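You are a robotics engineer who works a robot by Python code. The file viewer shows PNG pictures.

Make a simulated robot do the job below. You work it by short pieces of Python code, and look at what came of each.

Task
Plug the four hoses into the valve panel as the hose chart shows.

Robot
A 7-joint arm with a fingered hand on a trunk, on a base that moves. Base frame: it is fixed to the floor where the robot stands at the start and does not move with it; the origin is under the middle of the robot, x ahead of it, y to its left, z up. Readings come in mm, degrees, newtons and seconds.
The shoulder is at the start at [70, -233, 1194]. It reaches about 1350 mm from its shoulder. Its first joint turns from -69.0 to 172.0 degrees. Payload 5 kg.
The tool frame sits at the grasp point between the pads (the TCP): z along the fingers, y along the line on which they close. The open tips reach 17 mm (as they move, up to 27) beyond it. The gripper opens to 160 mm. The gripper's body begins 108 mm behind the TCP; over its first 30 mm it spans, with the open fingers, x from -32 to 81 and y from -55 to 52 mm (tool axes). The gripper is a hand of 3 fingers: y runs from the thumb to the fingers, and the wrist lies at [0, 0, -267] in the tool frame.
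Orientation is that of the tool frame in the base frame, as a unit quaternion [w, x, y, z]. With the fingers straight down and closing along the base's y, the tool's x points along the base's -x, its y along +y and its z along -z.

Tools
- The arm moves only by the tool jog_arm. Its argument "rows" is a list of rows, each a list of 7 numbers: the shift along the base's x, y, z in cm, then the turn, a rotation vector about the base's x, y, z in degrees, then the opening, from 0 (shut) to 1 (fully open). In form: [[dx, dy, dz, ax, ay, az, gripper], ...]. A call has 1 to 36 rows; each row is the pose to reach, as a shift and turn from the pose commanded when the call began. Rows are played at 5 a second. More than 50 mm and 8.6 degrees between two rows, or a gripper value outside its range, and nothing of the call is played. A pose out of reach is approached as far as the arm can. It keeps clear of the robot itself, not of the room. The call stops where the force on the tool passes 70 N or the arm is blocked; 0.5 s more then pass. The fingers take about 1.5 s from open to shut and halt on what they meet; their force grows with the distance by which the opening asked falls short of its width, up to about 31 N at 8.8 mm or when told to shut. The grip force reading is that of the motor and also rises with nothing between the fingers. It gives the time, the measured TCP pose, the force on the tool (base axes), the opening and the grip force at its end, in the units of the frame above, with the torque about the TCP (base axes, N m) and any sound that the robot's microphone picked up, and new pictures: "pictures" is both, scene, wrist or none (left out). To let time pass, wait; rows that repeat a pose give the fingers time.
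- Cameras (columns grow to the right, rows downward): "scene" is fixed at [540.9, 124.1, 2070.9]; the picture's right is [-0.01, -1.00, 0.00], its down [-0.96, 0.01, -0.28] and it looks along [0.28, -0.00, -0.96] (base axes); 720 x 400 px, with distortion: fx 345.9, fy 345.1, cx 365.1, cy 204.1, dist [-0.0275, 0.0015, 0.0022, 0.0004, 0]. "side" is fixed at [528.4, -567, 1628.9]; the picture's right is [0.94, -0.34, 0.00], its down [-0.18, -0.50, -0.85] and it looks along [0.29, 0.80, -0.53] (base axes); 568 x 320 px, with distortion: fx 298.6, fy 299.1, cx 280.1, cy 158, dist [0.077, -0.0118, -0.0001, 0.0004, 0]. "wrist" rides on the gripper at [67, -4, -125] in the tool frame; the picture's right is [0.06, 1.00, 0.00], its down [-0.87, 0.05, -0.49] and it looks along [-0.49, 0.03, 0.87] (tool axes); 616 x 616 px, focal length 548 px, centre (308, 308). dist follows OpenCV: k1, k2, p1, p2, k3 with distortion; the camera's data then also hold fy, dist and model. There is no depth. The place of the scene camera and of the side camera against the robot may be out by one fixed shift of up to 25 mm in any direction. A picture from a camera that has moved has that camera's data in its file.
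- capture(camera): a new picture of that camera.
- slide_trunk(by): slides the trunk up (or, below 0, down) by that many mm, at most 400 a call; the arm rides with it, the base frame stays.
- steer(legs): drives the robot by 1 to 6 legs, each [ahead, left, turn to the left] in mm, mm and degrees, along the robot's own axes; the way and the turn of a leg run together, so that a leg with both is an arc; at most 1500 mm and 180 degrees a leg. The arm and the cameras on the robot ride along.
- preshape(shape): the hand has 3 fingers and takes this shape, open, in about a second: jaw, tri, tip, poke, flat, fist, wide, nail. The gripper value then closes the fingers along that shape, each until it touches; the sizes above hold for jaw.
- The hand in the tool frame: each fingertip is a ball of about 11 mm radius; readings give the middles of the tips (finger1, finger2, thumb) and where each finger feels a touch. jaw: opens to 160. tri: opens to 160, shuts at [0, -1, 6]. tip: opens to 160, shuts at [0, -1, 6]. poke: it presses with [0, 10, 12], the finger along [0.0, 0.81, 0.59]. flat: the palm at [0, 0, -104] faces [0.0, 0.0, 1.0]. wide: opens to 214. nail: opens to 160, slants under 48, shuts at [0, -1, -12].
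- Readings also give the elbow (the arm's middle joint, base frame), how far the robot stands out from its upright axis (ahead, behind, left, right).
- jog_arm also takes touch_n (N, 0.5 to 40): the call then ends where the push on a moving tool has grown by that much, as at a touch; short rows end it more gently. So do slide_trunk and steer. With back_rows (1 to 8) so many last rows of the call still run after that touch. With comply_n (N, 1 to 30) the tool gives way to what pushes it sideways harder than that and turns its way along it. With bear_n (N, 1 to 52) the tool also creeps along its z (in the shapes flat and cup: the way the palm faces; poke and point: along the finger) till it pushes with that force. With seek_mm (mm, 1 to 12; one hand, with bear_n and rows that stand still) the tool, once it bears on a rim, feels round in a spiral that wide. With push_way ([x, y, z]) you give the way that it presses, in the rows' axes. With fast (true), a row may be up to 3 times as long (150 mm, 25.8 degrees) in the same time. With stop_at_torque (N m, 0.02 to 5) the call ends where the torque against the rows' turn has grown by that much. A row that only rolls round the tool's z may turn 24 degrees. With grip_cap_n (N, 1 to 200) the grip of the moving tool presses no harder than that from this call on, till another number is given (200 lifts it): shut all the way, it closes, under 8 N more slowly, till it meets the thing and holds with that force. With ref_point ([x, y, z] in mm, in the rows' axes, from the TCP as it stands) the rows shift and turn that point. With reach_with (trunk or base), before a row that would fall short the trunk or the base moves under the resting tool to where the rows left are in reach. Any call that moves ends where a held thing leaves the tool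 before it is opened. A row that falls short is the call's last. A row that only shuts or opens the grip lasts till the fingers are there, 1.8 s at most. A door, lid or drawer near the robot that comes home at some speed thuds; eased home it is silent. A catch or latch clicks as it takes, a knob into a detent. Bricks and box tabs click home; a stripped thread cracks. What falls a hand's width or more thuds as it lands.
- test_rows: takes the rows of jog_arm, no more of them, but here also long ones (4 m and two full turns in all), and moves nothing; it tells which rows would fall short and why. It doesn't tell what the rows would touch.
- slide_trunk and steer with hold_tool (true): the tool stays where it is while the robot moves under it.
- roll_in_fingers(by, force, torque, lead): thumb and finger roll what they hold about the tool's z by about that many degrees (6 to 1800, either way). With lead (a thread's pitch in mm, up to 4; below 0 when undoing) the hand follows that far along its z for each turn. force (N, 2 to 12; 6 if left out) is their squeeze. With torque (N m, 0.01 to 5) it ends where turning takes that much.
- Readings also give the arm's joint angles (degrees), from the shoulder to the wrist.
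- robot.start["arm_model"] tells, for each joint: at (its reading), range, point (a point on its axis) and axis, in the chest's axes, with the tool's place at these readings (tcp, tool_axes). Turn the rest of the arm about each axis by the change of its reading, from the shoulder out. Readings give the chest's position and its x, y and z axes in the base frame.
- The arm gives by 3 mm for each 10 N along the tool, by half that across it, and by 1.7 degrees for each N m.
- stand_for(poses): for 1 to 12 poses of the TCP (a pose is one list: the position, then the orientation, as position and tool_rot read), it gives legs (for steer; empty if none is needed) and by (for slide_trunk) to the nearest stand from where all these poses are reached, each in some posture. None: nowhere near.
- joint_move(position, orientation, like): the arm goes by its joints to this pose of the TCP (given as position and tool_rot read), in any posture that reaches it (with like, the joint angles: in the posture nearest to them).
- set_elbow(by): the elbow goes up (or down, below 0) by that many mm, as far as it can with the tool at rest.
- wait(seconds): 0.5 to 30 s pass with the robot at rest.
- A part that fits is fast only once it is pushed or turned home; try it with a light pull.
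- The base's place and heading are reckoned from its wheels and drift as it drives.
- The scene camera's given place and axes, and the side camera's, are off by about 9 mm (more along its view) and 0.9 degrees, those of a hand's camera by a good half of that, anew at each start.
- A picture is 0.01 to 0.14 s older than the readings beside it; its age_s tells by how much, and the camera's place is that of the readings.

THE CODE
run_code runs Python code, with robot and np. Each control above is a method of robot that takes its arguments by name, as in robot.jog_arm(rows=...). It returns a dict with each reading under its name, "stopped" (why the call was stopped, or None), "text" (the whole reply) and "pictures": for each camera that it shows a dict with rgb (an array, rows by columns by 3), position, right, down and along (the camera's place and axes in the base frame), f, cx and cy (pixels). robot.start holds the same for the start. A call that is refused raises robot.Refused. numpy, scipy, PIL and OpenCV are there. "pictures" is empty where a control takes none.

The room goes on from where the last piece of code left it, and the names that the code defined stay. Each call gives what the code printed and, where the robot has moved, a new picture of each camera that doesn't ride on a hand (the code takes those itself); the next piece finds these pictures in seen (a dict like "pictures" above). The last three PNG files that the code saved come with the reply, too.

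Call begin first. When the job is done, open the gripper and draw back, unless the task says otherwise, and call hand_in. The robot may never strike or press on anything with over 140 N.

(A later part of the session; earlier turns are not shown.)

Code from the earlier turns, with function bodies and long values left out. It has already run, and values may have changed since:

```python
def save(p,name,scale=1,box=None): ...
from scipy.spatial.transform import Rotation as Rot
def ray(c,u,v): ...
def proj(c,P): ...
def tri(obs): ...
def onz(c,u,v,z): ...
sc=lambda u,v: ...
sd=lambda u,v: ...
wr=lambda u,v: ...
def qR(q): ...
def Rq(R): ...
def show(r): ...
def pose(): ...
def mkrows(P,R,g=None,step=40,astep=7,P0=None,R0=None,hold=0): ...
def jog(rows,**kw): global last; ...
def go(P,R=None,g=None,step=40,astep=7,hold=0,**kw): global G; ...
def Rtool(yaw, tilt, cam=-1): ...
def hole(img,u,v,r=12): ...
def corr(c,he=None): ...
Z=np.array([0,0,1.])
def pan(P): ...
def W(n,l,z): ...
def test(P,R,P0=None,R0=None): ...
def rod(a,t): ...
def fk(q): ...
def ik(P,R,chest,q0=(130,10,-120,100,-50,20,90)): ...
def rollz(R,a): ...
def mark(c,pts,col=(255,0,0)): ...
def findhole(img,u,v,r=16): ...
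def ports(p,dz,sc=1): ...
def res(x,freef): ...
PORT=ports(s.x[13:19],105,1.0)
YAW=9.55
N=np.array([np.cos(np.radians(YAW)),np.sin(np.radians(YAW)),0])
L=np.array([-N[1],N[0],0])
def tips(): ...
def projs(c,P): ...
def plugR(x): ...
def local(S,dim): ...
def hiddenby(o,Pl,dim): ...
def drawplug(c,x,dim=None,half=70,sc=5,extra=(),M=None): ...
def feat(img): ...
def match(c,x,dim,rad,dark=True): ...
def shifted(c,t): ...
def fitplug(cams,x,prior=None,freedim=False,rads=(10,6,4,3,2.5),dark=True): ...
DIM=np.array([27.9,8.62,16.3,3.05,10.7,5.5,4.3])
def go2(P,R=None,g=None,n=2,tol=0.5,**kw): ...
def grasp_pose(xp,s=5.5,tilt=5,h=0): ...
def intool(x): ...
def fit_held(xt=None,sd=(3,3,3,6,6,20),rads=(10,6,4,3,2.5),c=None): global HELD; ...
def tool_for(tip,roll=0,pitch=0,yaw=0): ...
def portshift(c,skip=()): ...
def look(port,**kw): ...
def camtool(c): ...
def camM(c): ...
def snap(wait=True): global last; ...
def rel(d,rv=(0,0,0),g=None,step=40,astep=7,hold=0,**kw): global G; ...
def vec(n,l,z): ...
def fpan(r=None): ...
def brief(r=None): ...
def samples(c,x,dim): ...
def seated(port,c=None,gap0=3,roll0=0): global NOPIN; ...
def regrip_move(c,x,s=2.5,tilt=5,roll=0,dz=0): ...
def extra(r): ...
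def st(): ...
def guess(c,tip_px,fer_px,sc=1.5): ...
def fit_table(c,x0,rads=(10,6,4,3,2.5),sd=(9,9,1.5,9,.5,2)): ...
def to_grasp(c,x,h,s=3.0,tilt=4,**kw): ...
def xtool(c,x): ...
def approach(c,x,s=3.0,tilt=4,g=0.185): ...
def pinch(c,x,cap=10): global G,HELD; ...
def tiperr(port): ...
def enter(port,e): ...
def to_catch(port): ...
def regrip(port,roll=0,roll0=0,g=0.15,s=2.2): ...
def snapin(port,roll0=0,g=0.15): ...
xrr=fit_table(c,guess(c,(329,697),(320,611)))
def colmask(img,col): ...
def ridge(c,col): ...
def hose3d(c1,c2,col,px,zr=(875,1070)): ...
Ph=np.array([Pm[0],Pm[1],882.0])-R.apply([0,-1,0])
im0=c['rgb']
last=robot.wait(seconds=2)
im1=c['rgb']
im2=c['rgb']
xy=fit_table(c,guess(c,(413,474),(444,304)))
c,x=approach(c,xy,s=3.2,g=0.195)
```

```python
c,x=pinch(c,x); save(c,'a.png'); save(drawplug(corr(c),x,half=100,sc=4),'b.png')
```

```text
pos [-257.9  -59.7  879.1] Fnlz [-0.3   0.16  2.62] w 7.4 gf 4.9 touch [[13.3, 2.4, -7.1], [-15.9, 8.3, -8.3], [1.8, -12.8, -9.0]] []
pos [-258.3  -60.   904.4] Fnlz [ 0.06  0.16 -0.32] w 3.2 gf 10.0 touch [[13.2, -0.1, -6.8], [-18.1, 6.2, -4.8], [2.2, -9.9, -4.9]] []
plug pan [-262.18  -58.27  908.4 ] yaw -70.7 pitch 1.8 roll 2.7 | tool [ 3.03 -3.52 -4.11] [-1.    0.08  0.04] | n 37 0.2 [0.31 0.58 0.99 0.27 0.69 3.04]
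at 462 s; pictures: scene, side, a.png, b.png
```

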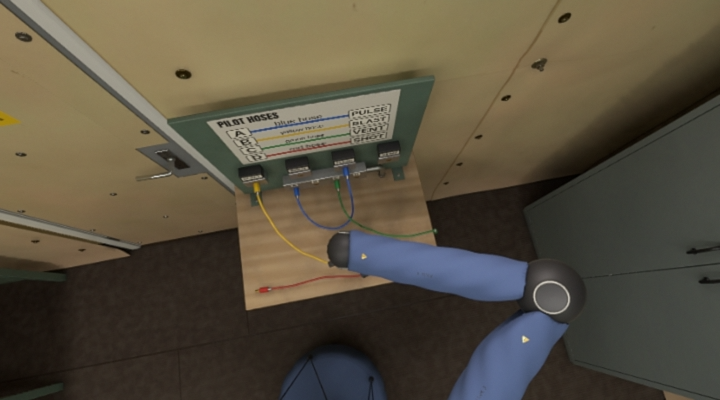

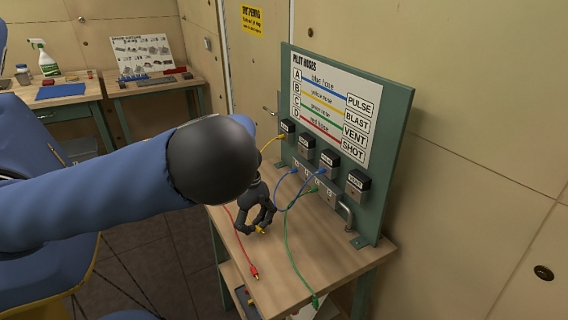

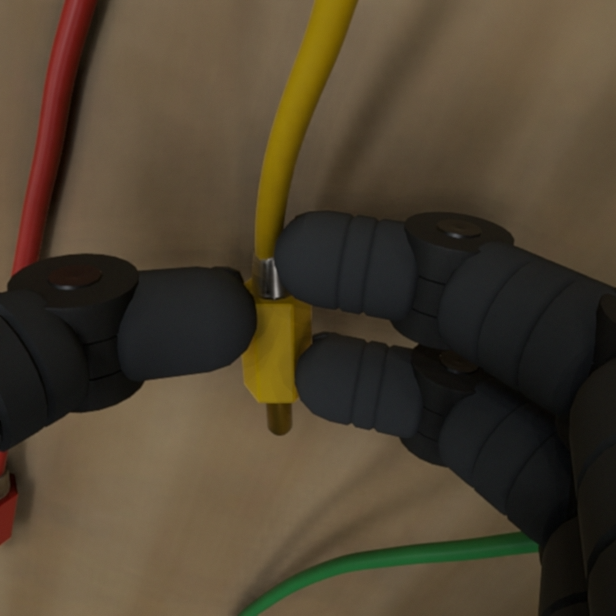

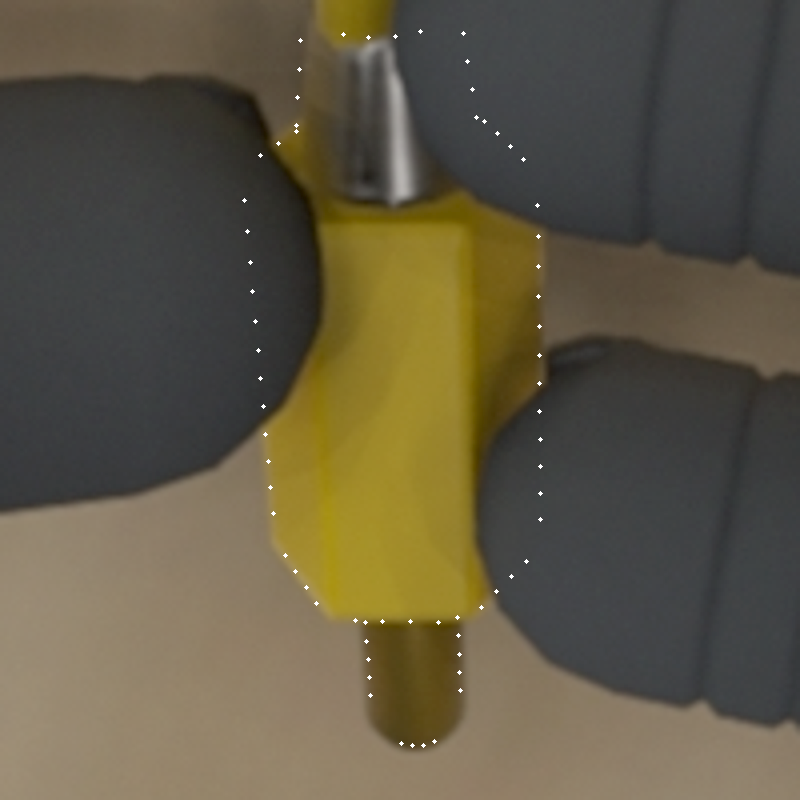

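```python
r=go(W(-245,-10,990),Rtool(-45,3),step=12,astep=4); brief()
r=go(W(-180,35,1000),Rtool(0,3),step=12,astep=4); brief()
P,R=tool_for(PORT['B']-N*45+Z*25,pitch=1.0); r=go(P,R,step=10,astep=4,touch_n=4); brief()
c,x=fit_held()
P,R=tool_for(PORT['B']-N*25,pitch=1.0); r=go(P,R,step=6,astep=4,hold=1,touch_n=4); brief()
c,x,t,e=look('B')
save(mark(c,PORT.values()),'b.png',1.5); save(drawplug(corr(c),x,half=100,sc=4),'c.png')
```

```text
pos [-245.5  -10.4  990.1] Fnlz [ 1.05 -0.38 -1.3 ] w 3.1 gf 10.2 touch [[12.3, -0.6, -5.0], [-18.0, 6.1, -5.2], [2.0, -10.2, -4.7]] []
pos [-179.7   35.2  998.8] Fnlz [-0.39  0.07 -0.8 ] w 3.1 gf 10.0 touch [[12.5, 0.6, -5.2], [-17.2, 5.8, -4.7], [2.8, -9.8, -4.8]] []
pos [-86.3  37.5 974.6] Fnlz [-0.82  0.54 -0.6 ] w 2.7 gf 6.8 touch [[12.9, -0.3, -5.9], [-16.6, 6.3, -5.1], [2.0, -9.6, -5.0]] []
plug pan [-91.54  34.48 980.25] yaw -0.6 pitch 1.3 roll 4.4 | tool [ 4.18 -3.55 -5.75] [-1.    0.07  0.03] | n 35 0.29 [0.72 0.17 1.12 0.31 0.75 2.97]
pos [-64.4  38.1 944.3] Fnlz [-0.62  0.51 -0.2 ] w 2.7 gf 7.0 touch [[13.5, 0.2, -5.7], [-16.8, 5.8, -5.2], [2.0, -9.6, -4.2]] []
plug pan [-68.44  35.72 949.44] yaw 0.0 pitch 1.9 roll 1.4 | tool [ 3.54 -3.54 -4.47] [-1.    0.07  0.02] | n 35 0.2 [0.59 0.16 0.91 0.3  0.64 2.94]
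shift [-0.25  1.   -0.38] [('B', np.float64(8.76), 41)] TIP-port (n,l,z) [-24.02  -0.28  -1.58]
at 474 s; pictures: scene, side, b.png, c.png
```

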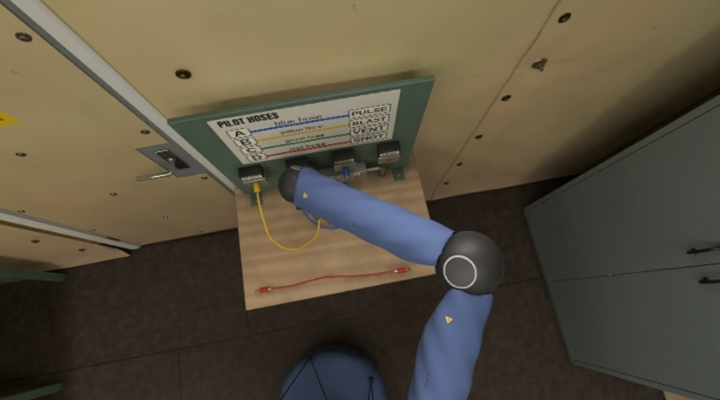

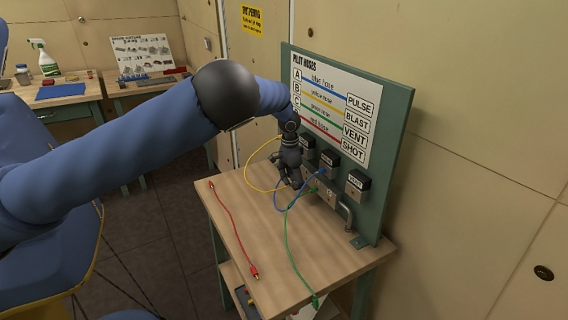

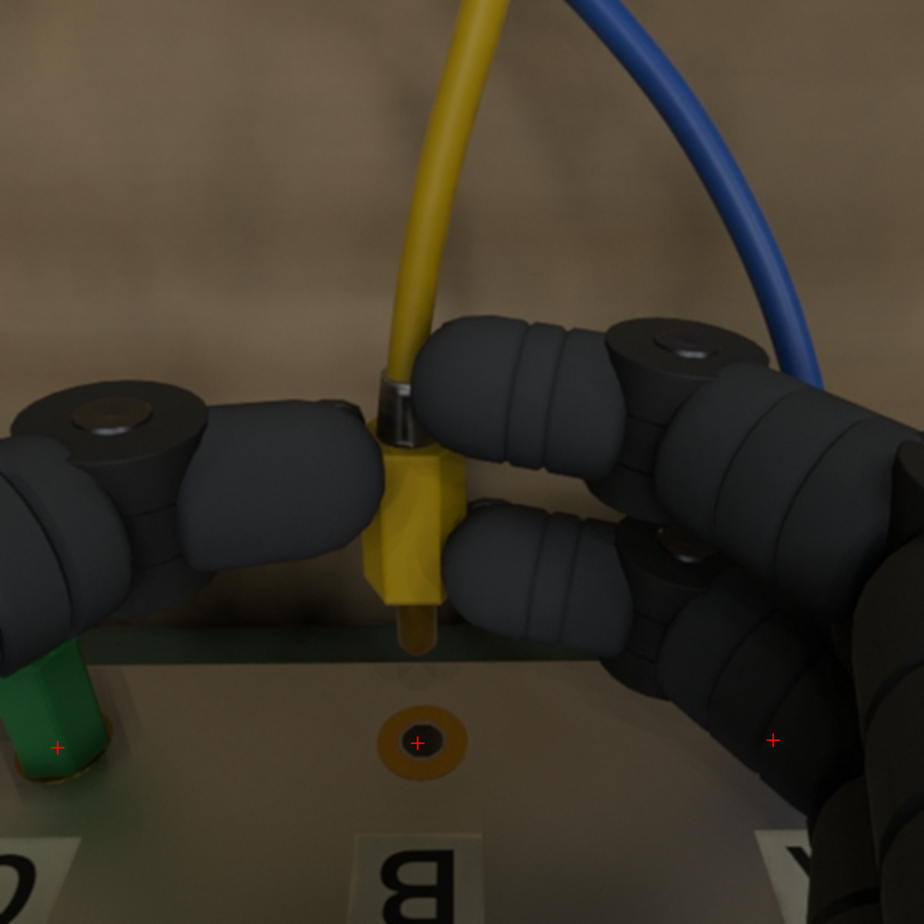

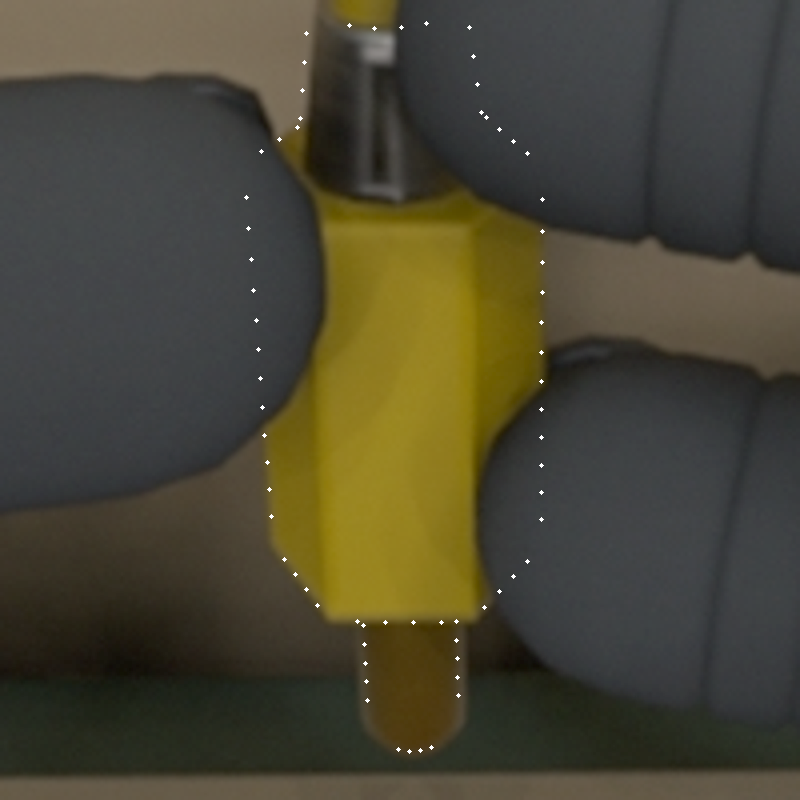

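```python
c,x,t,e=enter('B',e)
if e@N>3.5:
    c,x,t,e=to_catch('B')
    if e@N>9.5:
        c,x,gap,im=regrip('B',g=0.138); save(im,'a.png'); st()
        if 3<gap<7.2: save(snapin('B',roll0=x[5],g=0.138),'c.png')
```

```text
tip-port [-9.25  0.57  0.8 ] [('B', np.float64(8.74), 38)]
tip-port [-3.21 -0.36 -0.33] [('B', np.float64(8.77), 37)]
STOPPED: stopped in row 10: the force on the tool changed by as much as was asked; the commanded pose now lies on the row's line, as far along as the tool got
[-34.8  38.3 946.2] [-2.19  0.27  0.3 ] [-0.01, -0.07, -0.02] 9.5 ["stopped in row 10: the force on the tool changed by as much as was asked; the commanded pose now lies on the row's line, as far along as the tool got"]
tip-port [ 5.18  0.01 -0.72] [('B', np.float64(8.73), 32)]
[-34.8  38.3 946.2] [-2.45  0.27  0.49] [0.03, -0.03, -0.01] 10.4 []
[-34.8  37.  946.6] [-3.65  0.65  0.21] [0.02, -0.06, 0.01] 10.5 []
[-34.6  37.2 946.2] [-5.61  0.44  0.74] [0.01, -0.08, 0.02] 10.3 []
[-34.6  37.4 946.5] [-1.88  0.11  0.54] [-0.02, -0.05, 0.04] 6.8 []
tip-port [5.55 0.02 0.13] [('B', np.float64(8.7), 27)]
at 484 s; pictures: scene, side, b.png
```

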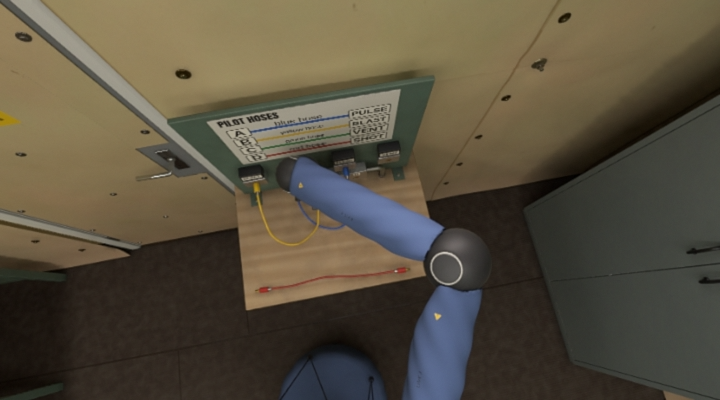

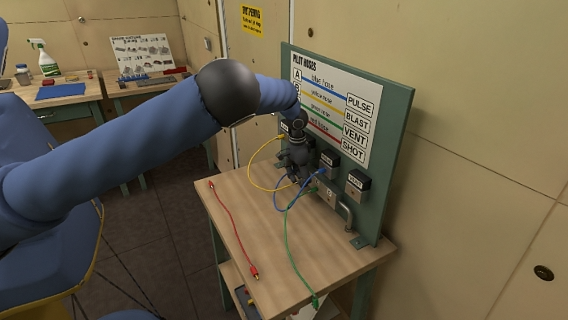

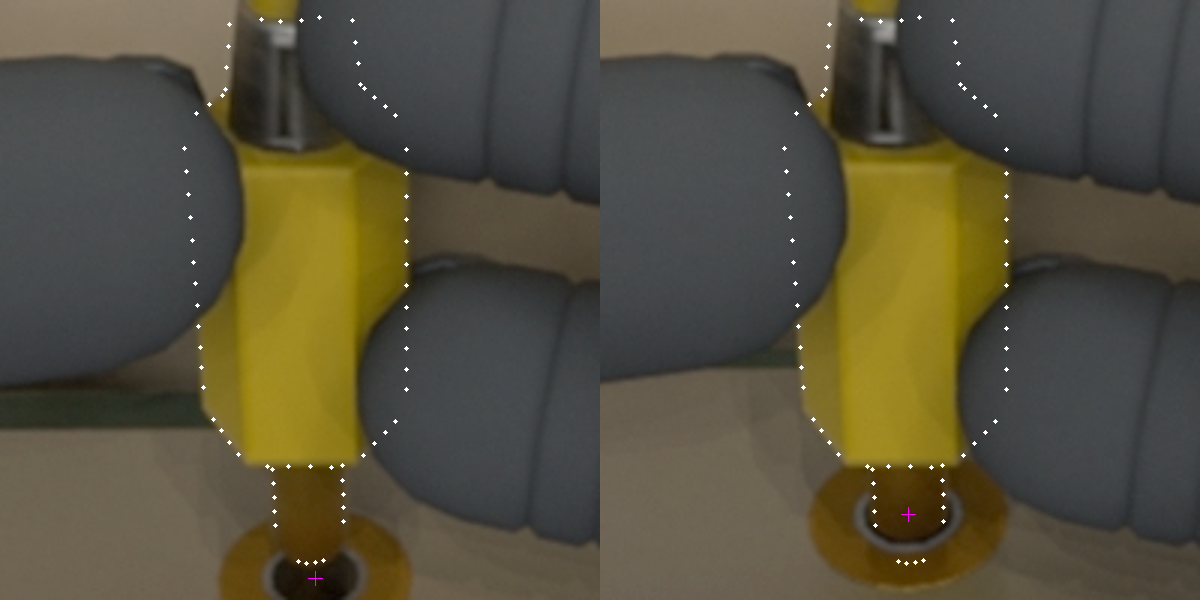

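```python
for i in range(8):
    r=rel(vec(1.4,0,0),step=0.7,hold=2); st()
    c,x,t,e=tiperr('B')
    if fpan()[0]<-8 or (e@N>9.5 and fpan()[0]<-5): break
r=rel(vec(fpan()[0]/4,0,0),step=.7,hold=2); st()
c,x,t,e=tiperr('B'); save(drawplug(corr(c),x,half=100,sc=4),'a.png')
```

```text
[-34.5  37.4 946.3] [-3.85  0.5   0.82] [0.0, -0.03, 0.01] 9.9 []
tip-port [ 5.67  0.11 -0.06] [('B', np.float64(8.72), 25)]
[-34.2  37.4 946. ] [-6.81  1.    0.8 ] [0.0, -0.08, 0.04] 10.2 []
tip-port [ 6.03  0.15 -0.25] [('B', np.float64(8.71), 27)]
[-30.8  37.8 946.2] [-4.62  1.03  0.93] [0.01, -0.02, 0.02] 9.8 []
tip-port [ 9.6   0.01 -0.67] [('B', np.float64(8.68), 23)]
[-30.5  37.8 946.1] [-6.36  0.96  1.07] [0.0, -0.04, 0.03] 9.8 []
tip-port [ 9.94  0.1  -0.74] [('B', np.float64(8.65), 23)]
[-30.6  38.  946.6] [-1.89  0.66  0.25] [-0.02, -0.01, 0.01] 6.9 []
tip-port [ 9.89  0.17 -0.18] [('B', np.float64(8.69), 23)]
at 492 s; pictures: scene, side, a.png
```

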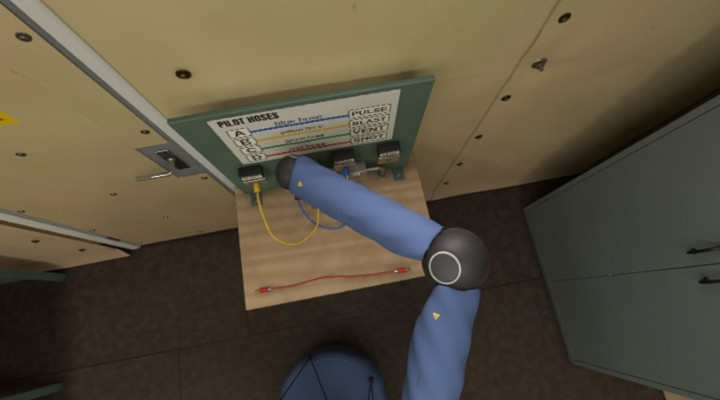

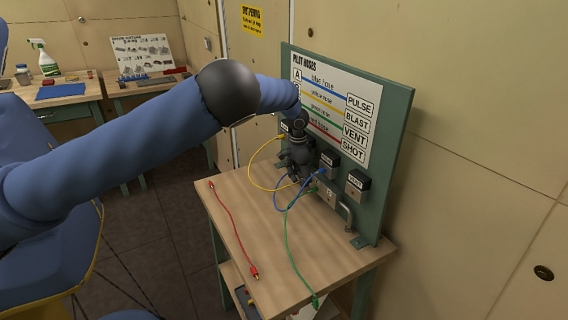

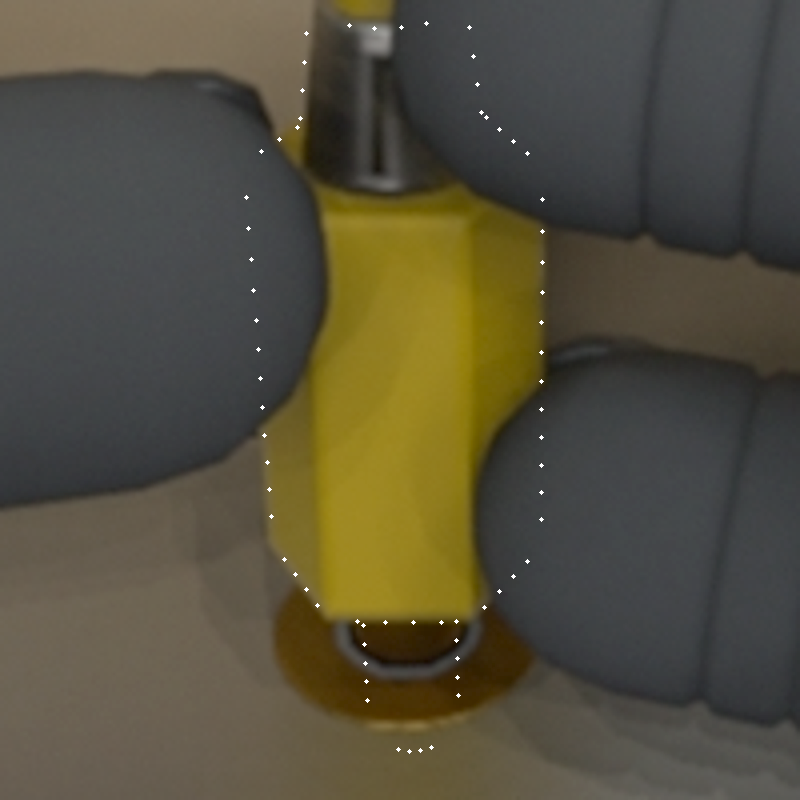

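```python
for i in range(3):
    r=rel(vec(1.2,0,0),step=0.6,hold=2); st()
    if fpan()[0]<-7: break
r=rel(vec(fpan()[0]/4,0,0),step=.7,hold=2); st()
c,x,t,e=tiperr('B')
c,x,gap,im=regrip('B',g=0.138); save(im,'a.png'); st()
if 3<gap<7.8: save(snapin('B',roll0=x[5],g=0.138),'c.png')
```

```text
[-30.3  38.  946.7] [-7.3   0.29  0.89] [0.02, -0.02, -0.01] 10.3 []
[-30.3  38.1 946.7] [-1.68  0.35  1.09] [0.0, -0.01, 0.02] 9.8 []
tip-port [10.21  0.21 -0.18] [('B', np.float64(8.77), 24)]
B GAP 7.41 yaw,pitch,roll [-1.15  1.3  10.01] n 44 0.39 [('B', np.float64(8.75), 29)]
[-2.03 -1.81 -6.4 ] [ 0.09 -2.01  4.14]
B GAP 7.72 yaw,pitch,roll [-1.96  0.95  7.57] n 45 0.45 [('B', np.float64(8.74), 27)]
[0.26 0.77 0.05] [0.04 0.17 0.19]
[-32.4  36.5 940.4] [ 0.28 -0.15  0.2 ] [0.03, -0.03, 0.0] 0.1 []
pos [-32.3  36.5 940. ] Fnlz [-0.2  -0.11  0.35] w 10.0 gf 5.6 touch [[10.4, 2.4, -9.8], [-15.5, 7.0, -9.1], [0.0, -9.6, -8.6]] []
pos [-32.4  36.6 940.7] Fnlz [-0.91  0.03  0.89] w 7.8 gf 4.9 touch [[10.7, 2.3, -9.6], [-14.9, 7.1, -8.8], [-0.7, -10.8, -7.6]] []
[-32.2  36.6 940.7] [-3.06  0.33  1.61] [-0.02, -0.04, -0.02] 5.0 []
[-31.1  38.2 940.8] [-6.55  0.26  2.24] [0.0, -0.08, 0.0] 5.0 []
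[-30.7  38.1 940.4] [-9.43  0.89  3.54] [0.02, -0.13, -0.06] 11.8 []
[-29.9  37.4 939.9] [-12.13   0.96   2.61] [0.0, -0.12, 0.01] 5.6 []
[-28.5  37.5 941.8] [-9.24  0.81  5.22] [0.02, -0.07, 0.02] 4.9 []
[-26.5  37.7 941.1] [-9.49  1.63  5.28] [0.03, -0.06, 0.01] 4.8 []
[-26.1  38.  941.1] [-10.11  -0.48   5.98] [0.03, -0.1, 0.01] 4.4 []
[-25.4  37.9 941.1] [-12.91  -0.35   5.45] [-0.02, -0.12, -0.01] 5.2 []
[-24.9  38.  941.1] [-17.75   0.48   5.47] [-0.02, -0.12, 0.03] 4.8 []
[-24.4  36.7 941.3] [-18.4    1.27   6.59] [-0.01, -0.15, 0.05] 5.5 []
[-24.   36.8 940.8] [-22.45   0.25   7.74] [0.02, -0.24, 0.08] 5.1 []
[-23.2  38.6 941.3] [-25.46   1.09   6.12] [0.01, -0.23, 0.14] 5.1 []
B GAP 3.16 yaw,pitch,roll [-2.95 -0.11 20.16] n 17 0.42 [('B', np.float64(8.69), 28)]
NO SNAP
[-26.4  37.  941.2] [-1.73  0.56  6.18] [-0.03, -0.02, 0.07] 5.3 []
at 517 s; pictures: scene, side, a.png, c.png
```

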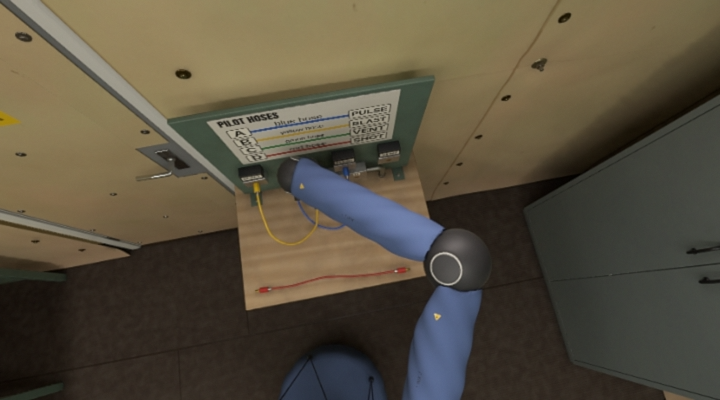

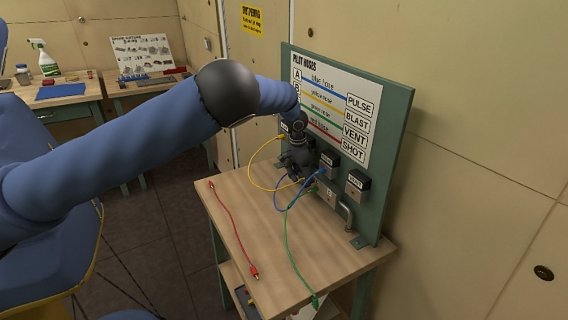

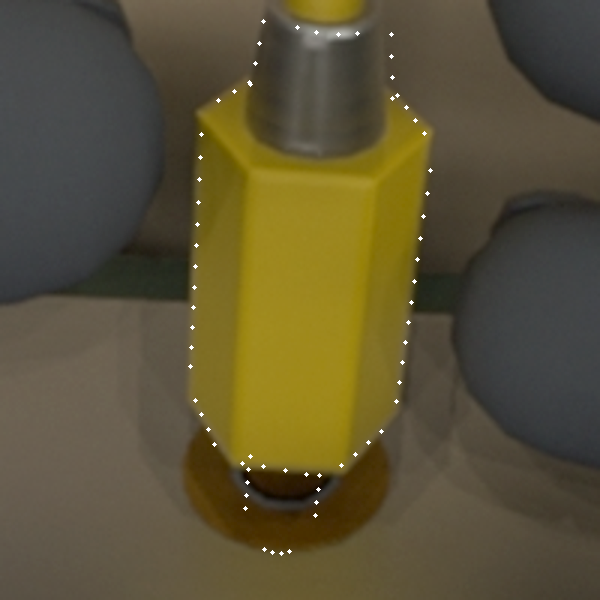

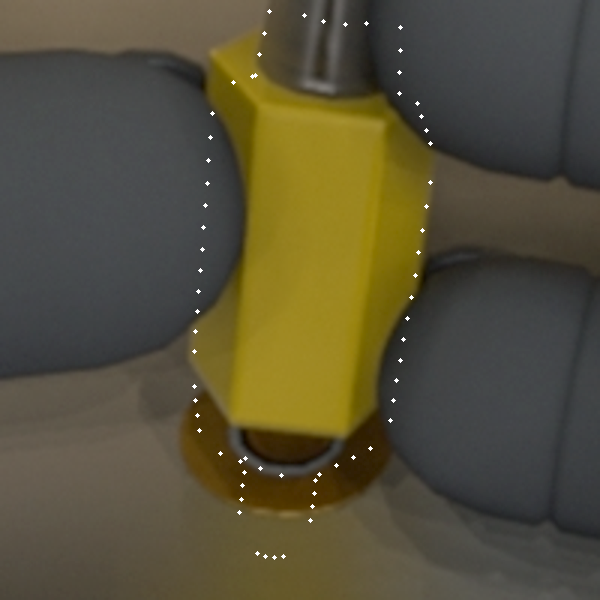

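```python
r=rel([0,0,1.2],hold=2); st()
r=rel([0,0,0],g=0.14,hold=3); st()
r=rel(vec(-7,0,0),step=2,hold=1); st()
c=snap(); c,x,gap=seated('B',c,gap0=7,roll0=10)
t,ob=portshift(c); print(t,ob)
x0=x.copy(); NOPIN=True
xf,info=fitplug([corr(c)],x0,prior=(x0,np.array([3,3,3,5,5,20]))); NOPIN=False
fr=xf[:3]+plugR(xf).apply([DIM[0],0,0]); print(pan(xf[:3]),xf[3]-YAW,xf[4:],pan(fr)-pan(PORT['B']+t),info['sd'],info['med'],xtool(c,xf)[0])
save(drawplug(corr(c),x,half=100,sc=4),'a.png'); save(drawplug(corr(c),xf,half=100,sc=4),'b.png'); save(c,'c.png',1.5)
```

```text
[-26.6  37.  941.7] [-1.32  0.84  3.62] [-0.04, -0.05, 0.08] 4.7 []
[-25.   37.1 943. ] [-0.53 -0.11  0.49] [-0.03, 0.01, 0.0] 0.1 []
[-31.6  36.5 940.9] [ 0.61 -0.61 -0.6 ] [-0.02, 0.0, 0.02] 0.0 []
B GAP 7.48 yaw,pitch,roll [-1.73  0.8  -0.75] n 44 0.4 [('B', np.float64(8.78), 27)]
[-0.56 -0.36 -0.64] [('B', np.float64(8.78), 27)]
[-35.32  36.1  951.19] -1.8412670658554129 [2.92 6.34] [-6.88  0.46  0.39] [0.5  0.14 0.71 0.37 0.72 2.31] 0.37 [  2.23  -0.61 -10.52]
at 521 s; pictures: scene, side, a.png, b.png, c.png
```

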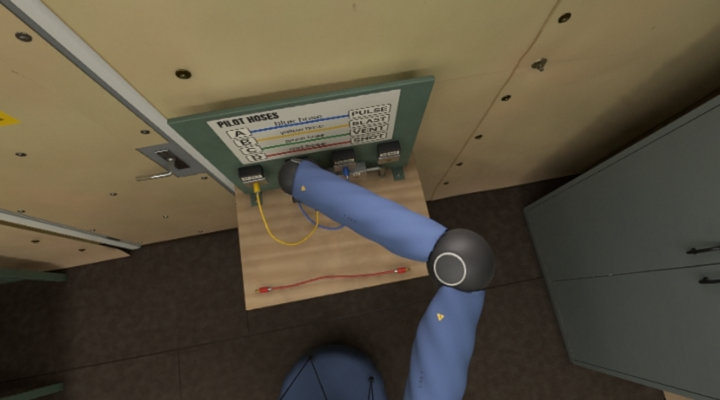

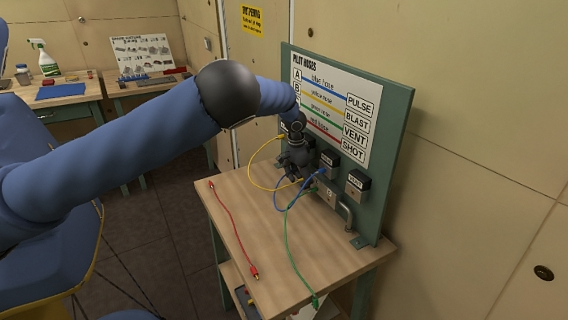

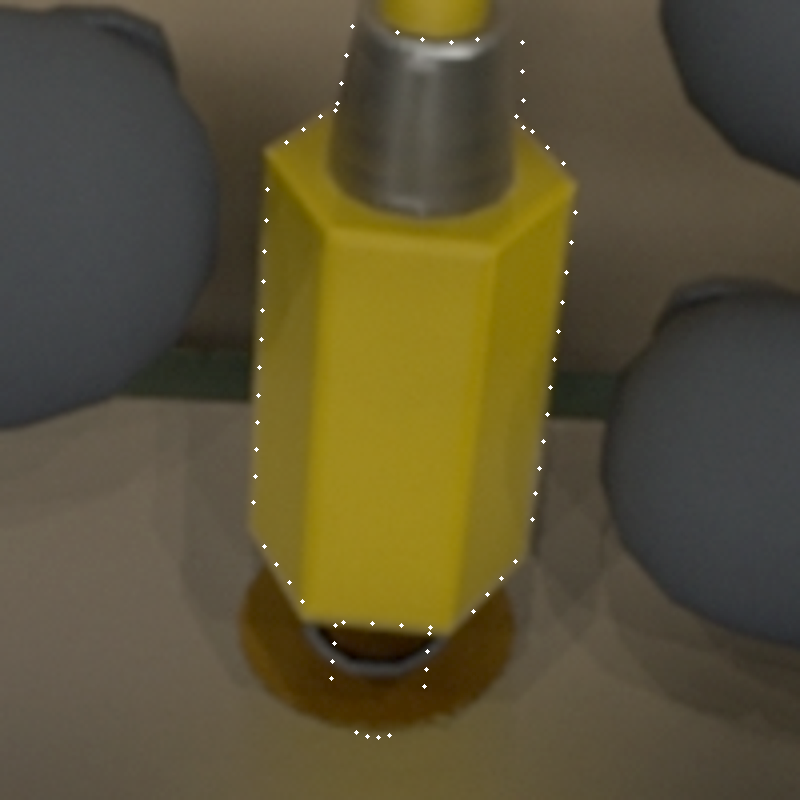

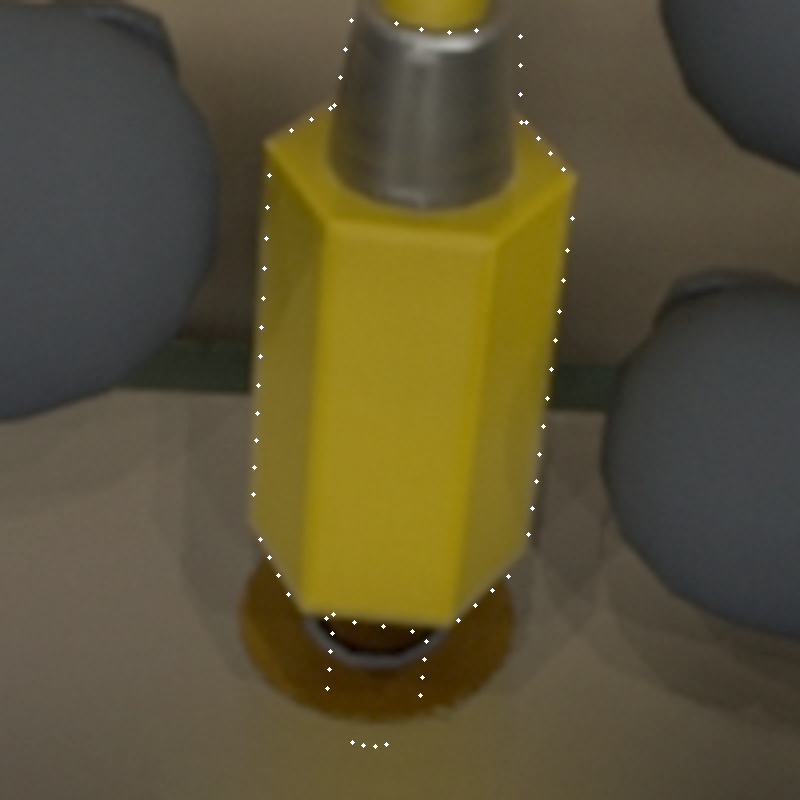

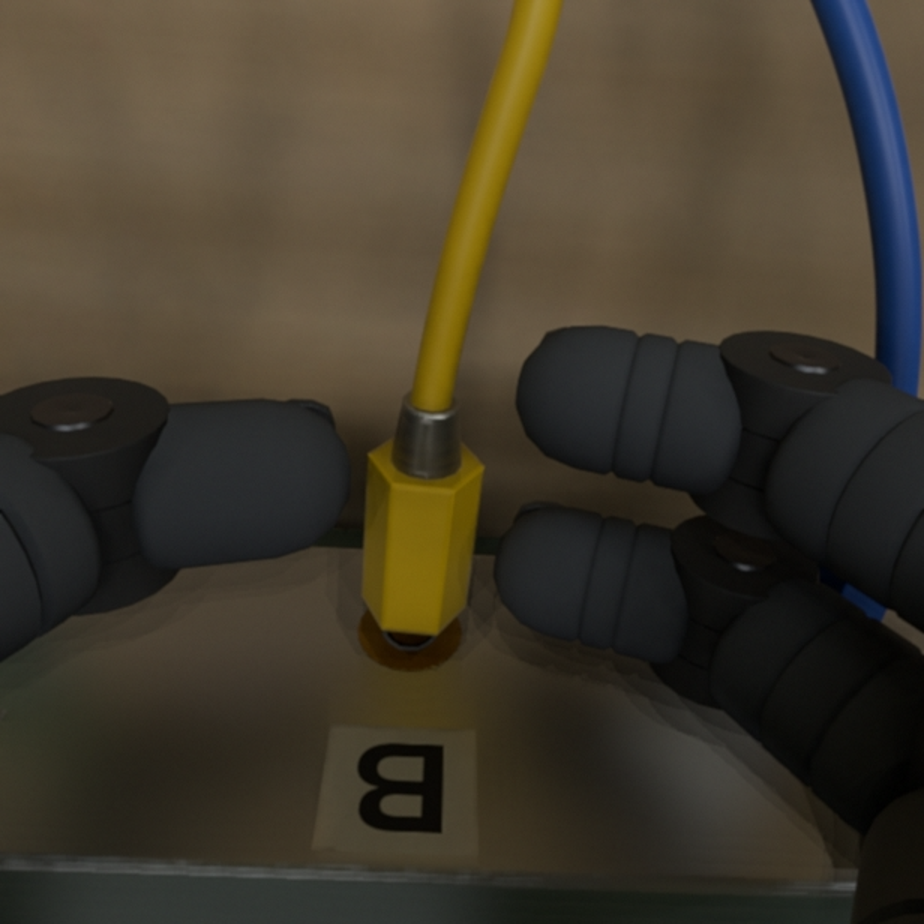

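```python
d,rv=regrip_move(c,xf,s=2.2,dz=-1.2); print(d,rv)
r=rel(d,step=1.5,hold=1,touch_n=4); st()
rel([0,0,0],g=0,hold=3,grip_cap_n=8); brief()
rel([0,0,0],g=0,hold=5,grip_cap_n=28); brief()
c=snap(); brief(); c,x,gap=seated('B',c,gap0=7,roll0=5); save(drawplug(corr(c),x,half=100,sc=4),'a.png')
```

```text
[ 0.09  0.63 -2.87] [0.07 0.09 0.2 ]
[-30.8  37.3 939. ] [0.68 1.   0.5 ] [-0.03, 0.01, 0.0] 0.1 []
pos [-31.7  37.8 938.2] Fnlz [-0.25 -0.04  0.16] w 9.9 gf 7.0 touch [[12.0, 2.0, -13.1], [-14.7, 6.6, -12.3], [-0.4, -11.1, -11.9]] []
pos [-31.8  37.9 938.2] Fnlz [-1.13 -0.52 -0.09] w 7.6 gf 27.7 touch [[12.6, 3.2, -12.6], [-15.3, 6.7, -12.2], [0.3, -10.1, -12.3]] []
pos [-31.8  37.9 938.2] Fnlz [-1.1  -0.72 -0.04] w 7.6 gf 28.1 touch [[11.3, 3.3, -13.2], [-15.6, 6.7, -13.2], [-0.7, -9.9, -11.6]] []
B GAP 7.07 yaw,pitch,roll [-2.04  0.72 10.51] n 27 0.3 [('B', np.float64(8.8), 28)]
at 526 s; pictures: scene, side, a.png
```

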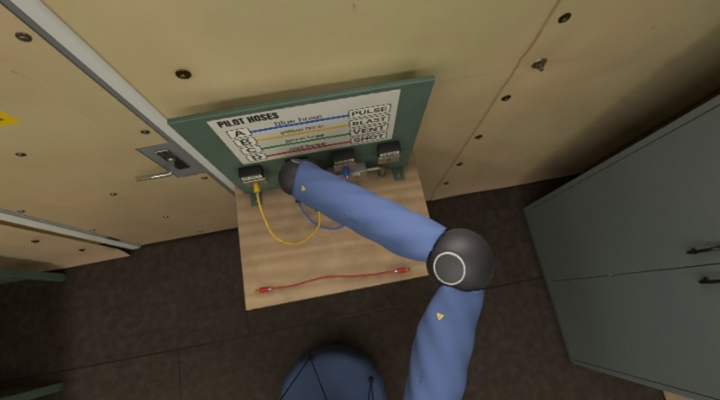

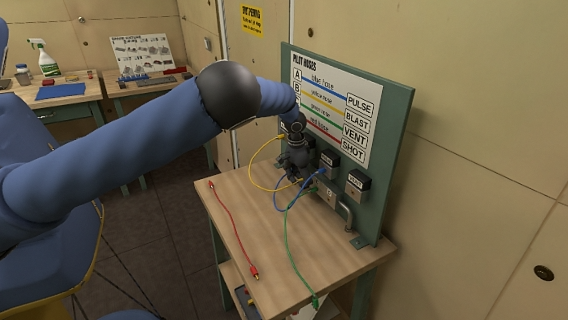

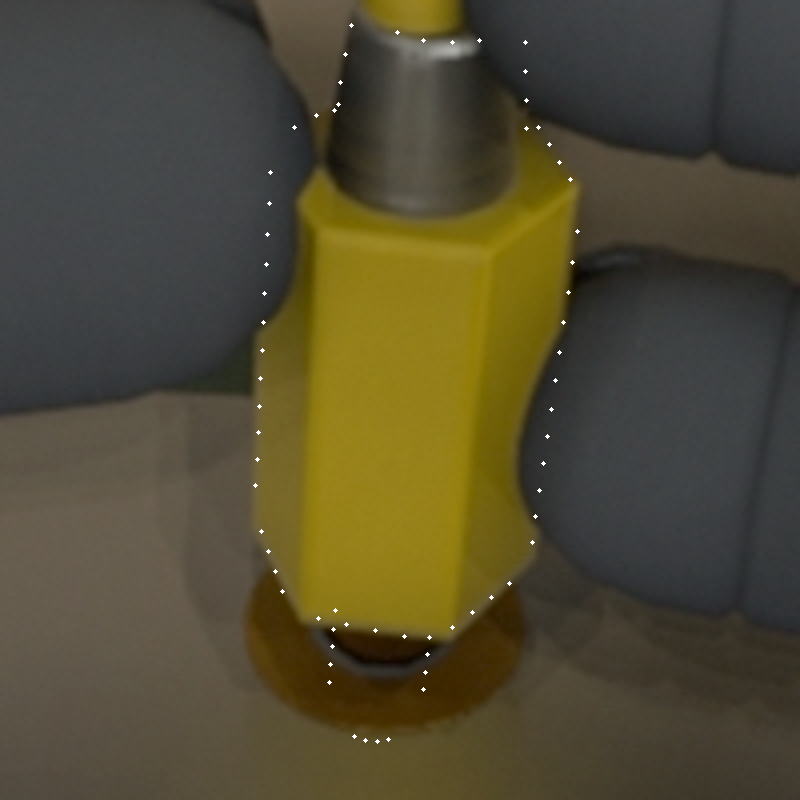

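```python
r=rel(vec(0,-1.3,0.9),rv=Z*2.0+L*1.3,step=.5,hold=2); st()
heard=False
for i in range(14):
    r=rel(vec(1.3,0,0),step=0.65,hold=2); st(); heard|=any('snap' in l for l in extra(r))
    if r['stopped'] or fpan()[0]<(-15 if heard else -19) or r['grasp_force']<15: break
c,x,gap=seated('B',gap0=1 if heard else 6,roll0=10); save(drawplug(corr(c),x,half=100,sc=4),'a.png'); brief()
```

```text
[-32.7  36.9 940.4] [-0.8  -0.1  -0.08] [-0.01, 0.0, -0.02] 28.5 []
[-32.4  36.7 940.3] [-3.68 -0.19 -0.03] [-0.01, 0.0, 0.02] 28.0 []
[-30.9  37.7 939.2] [-6.78 -0.04 -0.01] [0.0, -0.05, 0.01] 28.3 []
[-29.8  36.7 938.1] [-8.27  0.1   0.57] [0.0, -0.11, -0.04] 27.7 []
[-29.5  36.6 938.3] [-10.08   1.07   0.07] [0.03, -0.11, 0.0] 28.0 []
[-28.5  35.8 939.4] [-13.64   0.12   0.08] [0.03, -0.21, -0.04] 27.6 []
[-25.3  36.8 938.3] [-9.61  0.49 -0.05] [0.0, -0.17, -0.04] 28.0 ['heard: snap']
[-24.4  37.7 939.5] [-10.55   1.39  -0.03] [0.03, -0.15, 0.0] 27.6 []
[-24.1  37.8 939.5] [-12.81   1.73  -0.19] [0.01, -0.19, -0.03] 28.1 []
[-23.9  37.7 939.5] [-17.34   2.44  -0.06] [0.0, -0.2, -0.07] 28.0 []
B GAP -1.26 yaw,pitch,roll [ 1.47  0.9  21.42] n 29 0.38 [('B', np.float64(8.75), 23)]
pos [-23.9  37.8 939.5] Fnlz [-17.65   1.7    1.06] w 6.7 gf 28.2 touch [[13.0, 1.3, -13.2], [-14.3, 5.6, -14.0], [-0.4, -10.7, -11.1]] []
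at 536 s; pictures: scene, side, a.png
```

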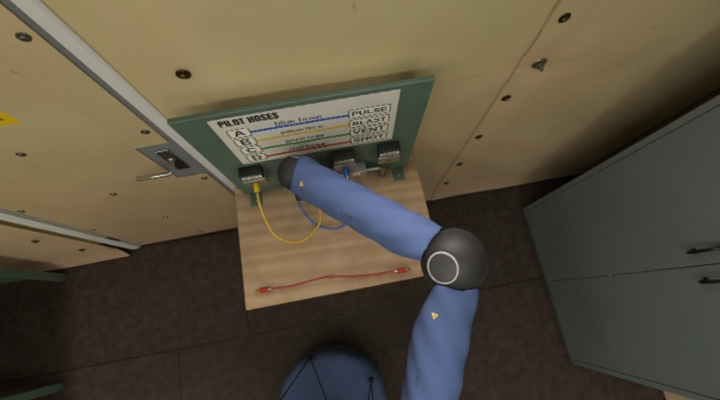

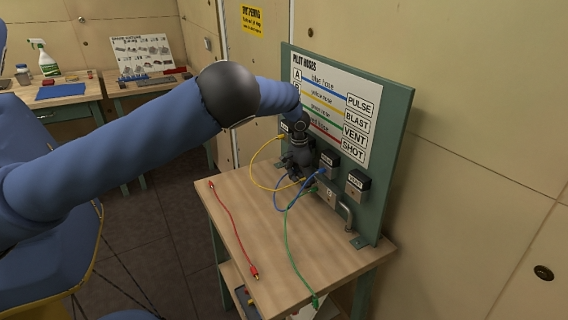

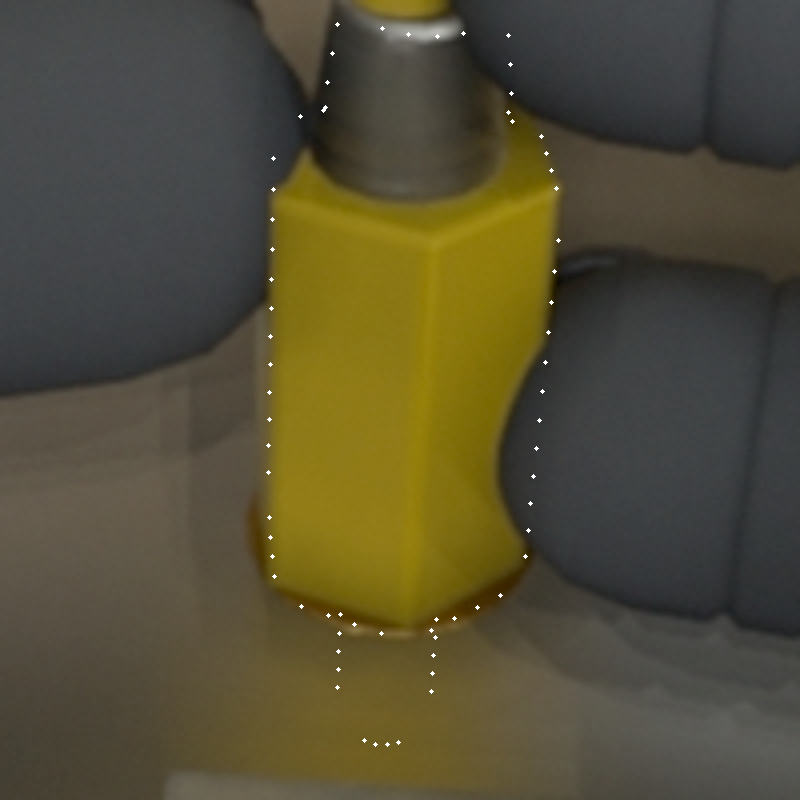

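```python
def finish(port,roll0=0,g=0.138):
    rel(vec(fpan()[0]/3.3,0,0),step=.7,hold=2); st()
    for i in range(5):
        r=rel(vec(-.9,0,0),step=0.45,hold=2); st()
        if fpan()[0]>4.5: break
    rel(vec(fpan()[0]/3.2,0,0),step=.7,hold=2)
    rel([0,0,0],g=g,hold=3); st()
    c,x,gap=seated(port,gap0=0,roll0=roll0); return drawplug(corr(c),x,half=100,sc=3)
save(finish('B',22),'a.png')
r=rel(vec(-6,0,32),step=5,touch_n=5); st()
r=go(W(-90,35,1090),Rtool(YAW,4),step=20)
r=go(W(-250,-20,1100),Rtool(-20,0))
r=go(W(-325,-160,990),Rtool(-80,4),g=0.45); c=snap(); save(c,'b.png',1.5); print(last['joint angles'])
xrr=fit_table(c,xrr)
```

```text
[-24.6  37.9 939.6] [-0.78  2.36  0.3 ] [-0.03, 0.03, 0.01] 28.2 []
[-24.7  38.  939.4] [3.15 1.01 0.53] [-0.03, 0.04, 0.0] 28.1 []
[-24.9  36.  938.8] [7.47 1.73 0.21] [-0.03, 0.08, 0.02] 27.7 []
[-24.7  36.3 939.1] [-1.38  0.06  0.3 ] [0.03, 0.0, 0.02] 0.0 []
B GAP -0.51 yaw,pitch,roll [ 0.05  1.27 21.91] n 45 0.5 [('B', np.float64(8.98), 24)]
[-31.1  36.6 970.9] [ 0.18 -0.74 -0.1 ] [-0.02, 0.01, 0.01] 0.1 []
[131.5, 43.8, -122.8, 127.8, -74.7, 19.8, 157.7]
table plug [-331.15 -183.15  886.44] yaw -83.1 [-0.06 -0.  ] n 60 0.24
at 552 s; pictures: scene, side, a.png, b.png
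```

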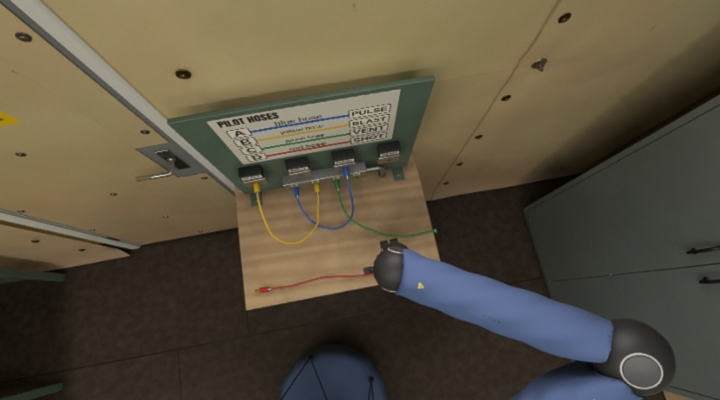

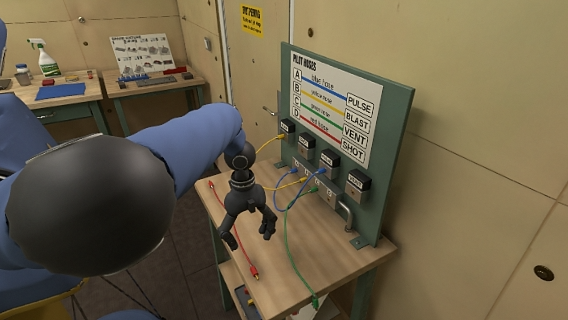

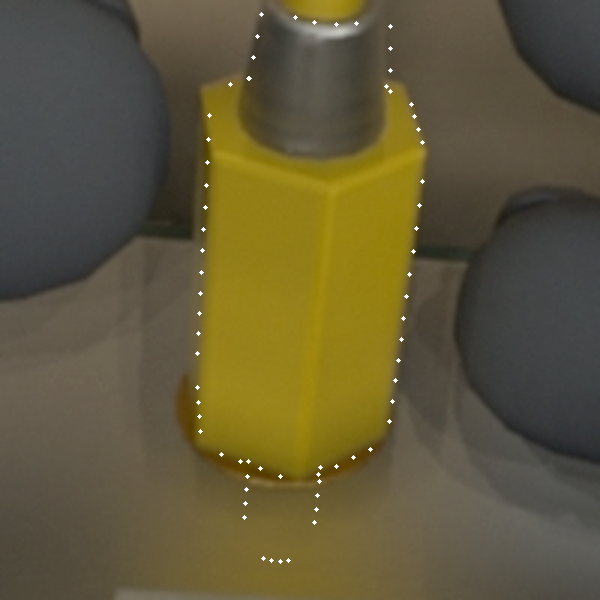

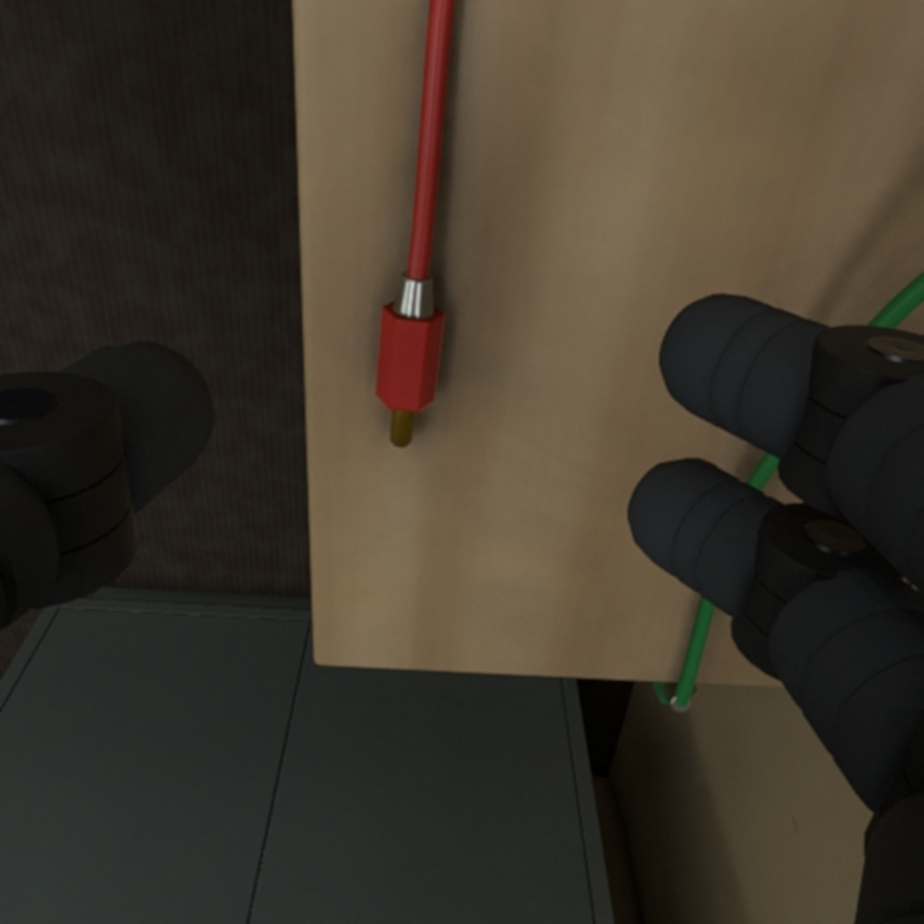

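```python
Rr=Rot.from_rotvec(N*30,degrees=True)*Rtool(YAW,3); print(Rr.apply([0,0,-1])@L)
print(test(PORT['D']-N*30,Rr))
r=rel([0,0,0],g=0.185,hold=4); c=snap()
c,x=approach(c,xrr,s=2.8); print(last['joint angles'])
save(c,'a.png',1.0)
p=xtool(c,x)[0]
if 1.5<p[0]<5 and abs(p[1]+1.3)<2 and p[2]<-5:
    c,x=pinch(c,x); save(drawplug(corr(c),x,half=100,sc=4),'b.png')
```

```text
-0.49931476737728675
every row is in reach

table plug [-331.3  -182.16  887.01] yaw -83.0 [ 0.23 -0.2 ] n 58 0.25
table plug [-331.9  -182.51  887.68] yaw -83.2 [ 0.47 -0.03] n 56 0.24
STOPPED: stopped in row 5: the force on the tool changed by as much as was asked; the commanded pose now lies on the row's line, as far along as the tool got
[[21.0, 18.8, -1.8], None, None] [-1.07 -0.33  1.2 ]
table plug [-332.28 -182.78  886.44] yaw -83.1 [ 0.37 -0.28] n 56 0.22
in tool [ 3.31 -0.74 -7.2 ] [-1.    0.    0.06]
[123.1, 46.0, -127.6, 128.1, -70.2, 8.7, 159.0]
pos [-332.2 -185.8  878.9] Fnlz [-0.24 -0.22  3.02] w 9.2 gf 5.1 touch [[14.5, 4.1, -10.2], [-15.0, 7.3, -6.2], [0.1, -9.2, -8.5]] []
pos [-331.4 -186.5  904.7] Fnlz [ 0.1  -0.11 -0.27] w 5.2 gf 10.4 touch [[11.3, 2.8, -4.5], [-13.1, 5.2, -5.6], [-3.7, -9.0, -4.0]] []
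plug pan [-332.02 -183.39  907.8 ] yaw -96.2 pitch 2.8 roll -3.6 | tool [ 2.9  -1.55 -3.72] [-1.   -0.06  0.01] | n 37 0.2 [0.14 0.58 0.89 0.27 0.65 3.07]
at 566 s; pictures: scene, side, a.png, b.png
```

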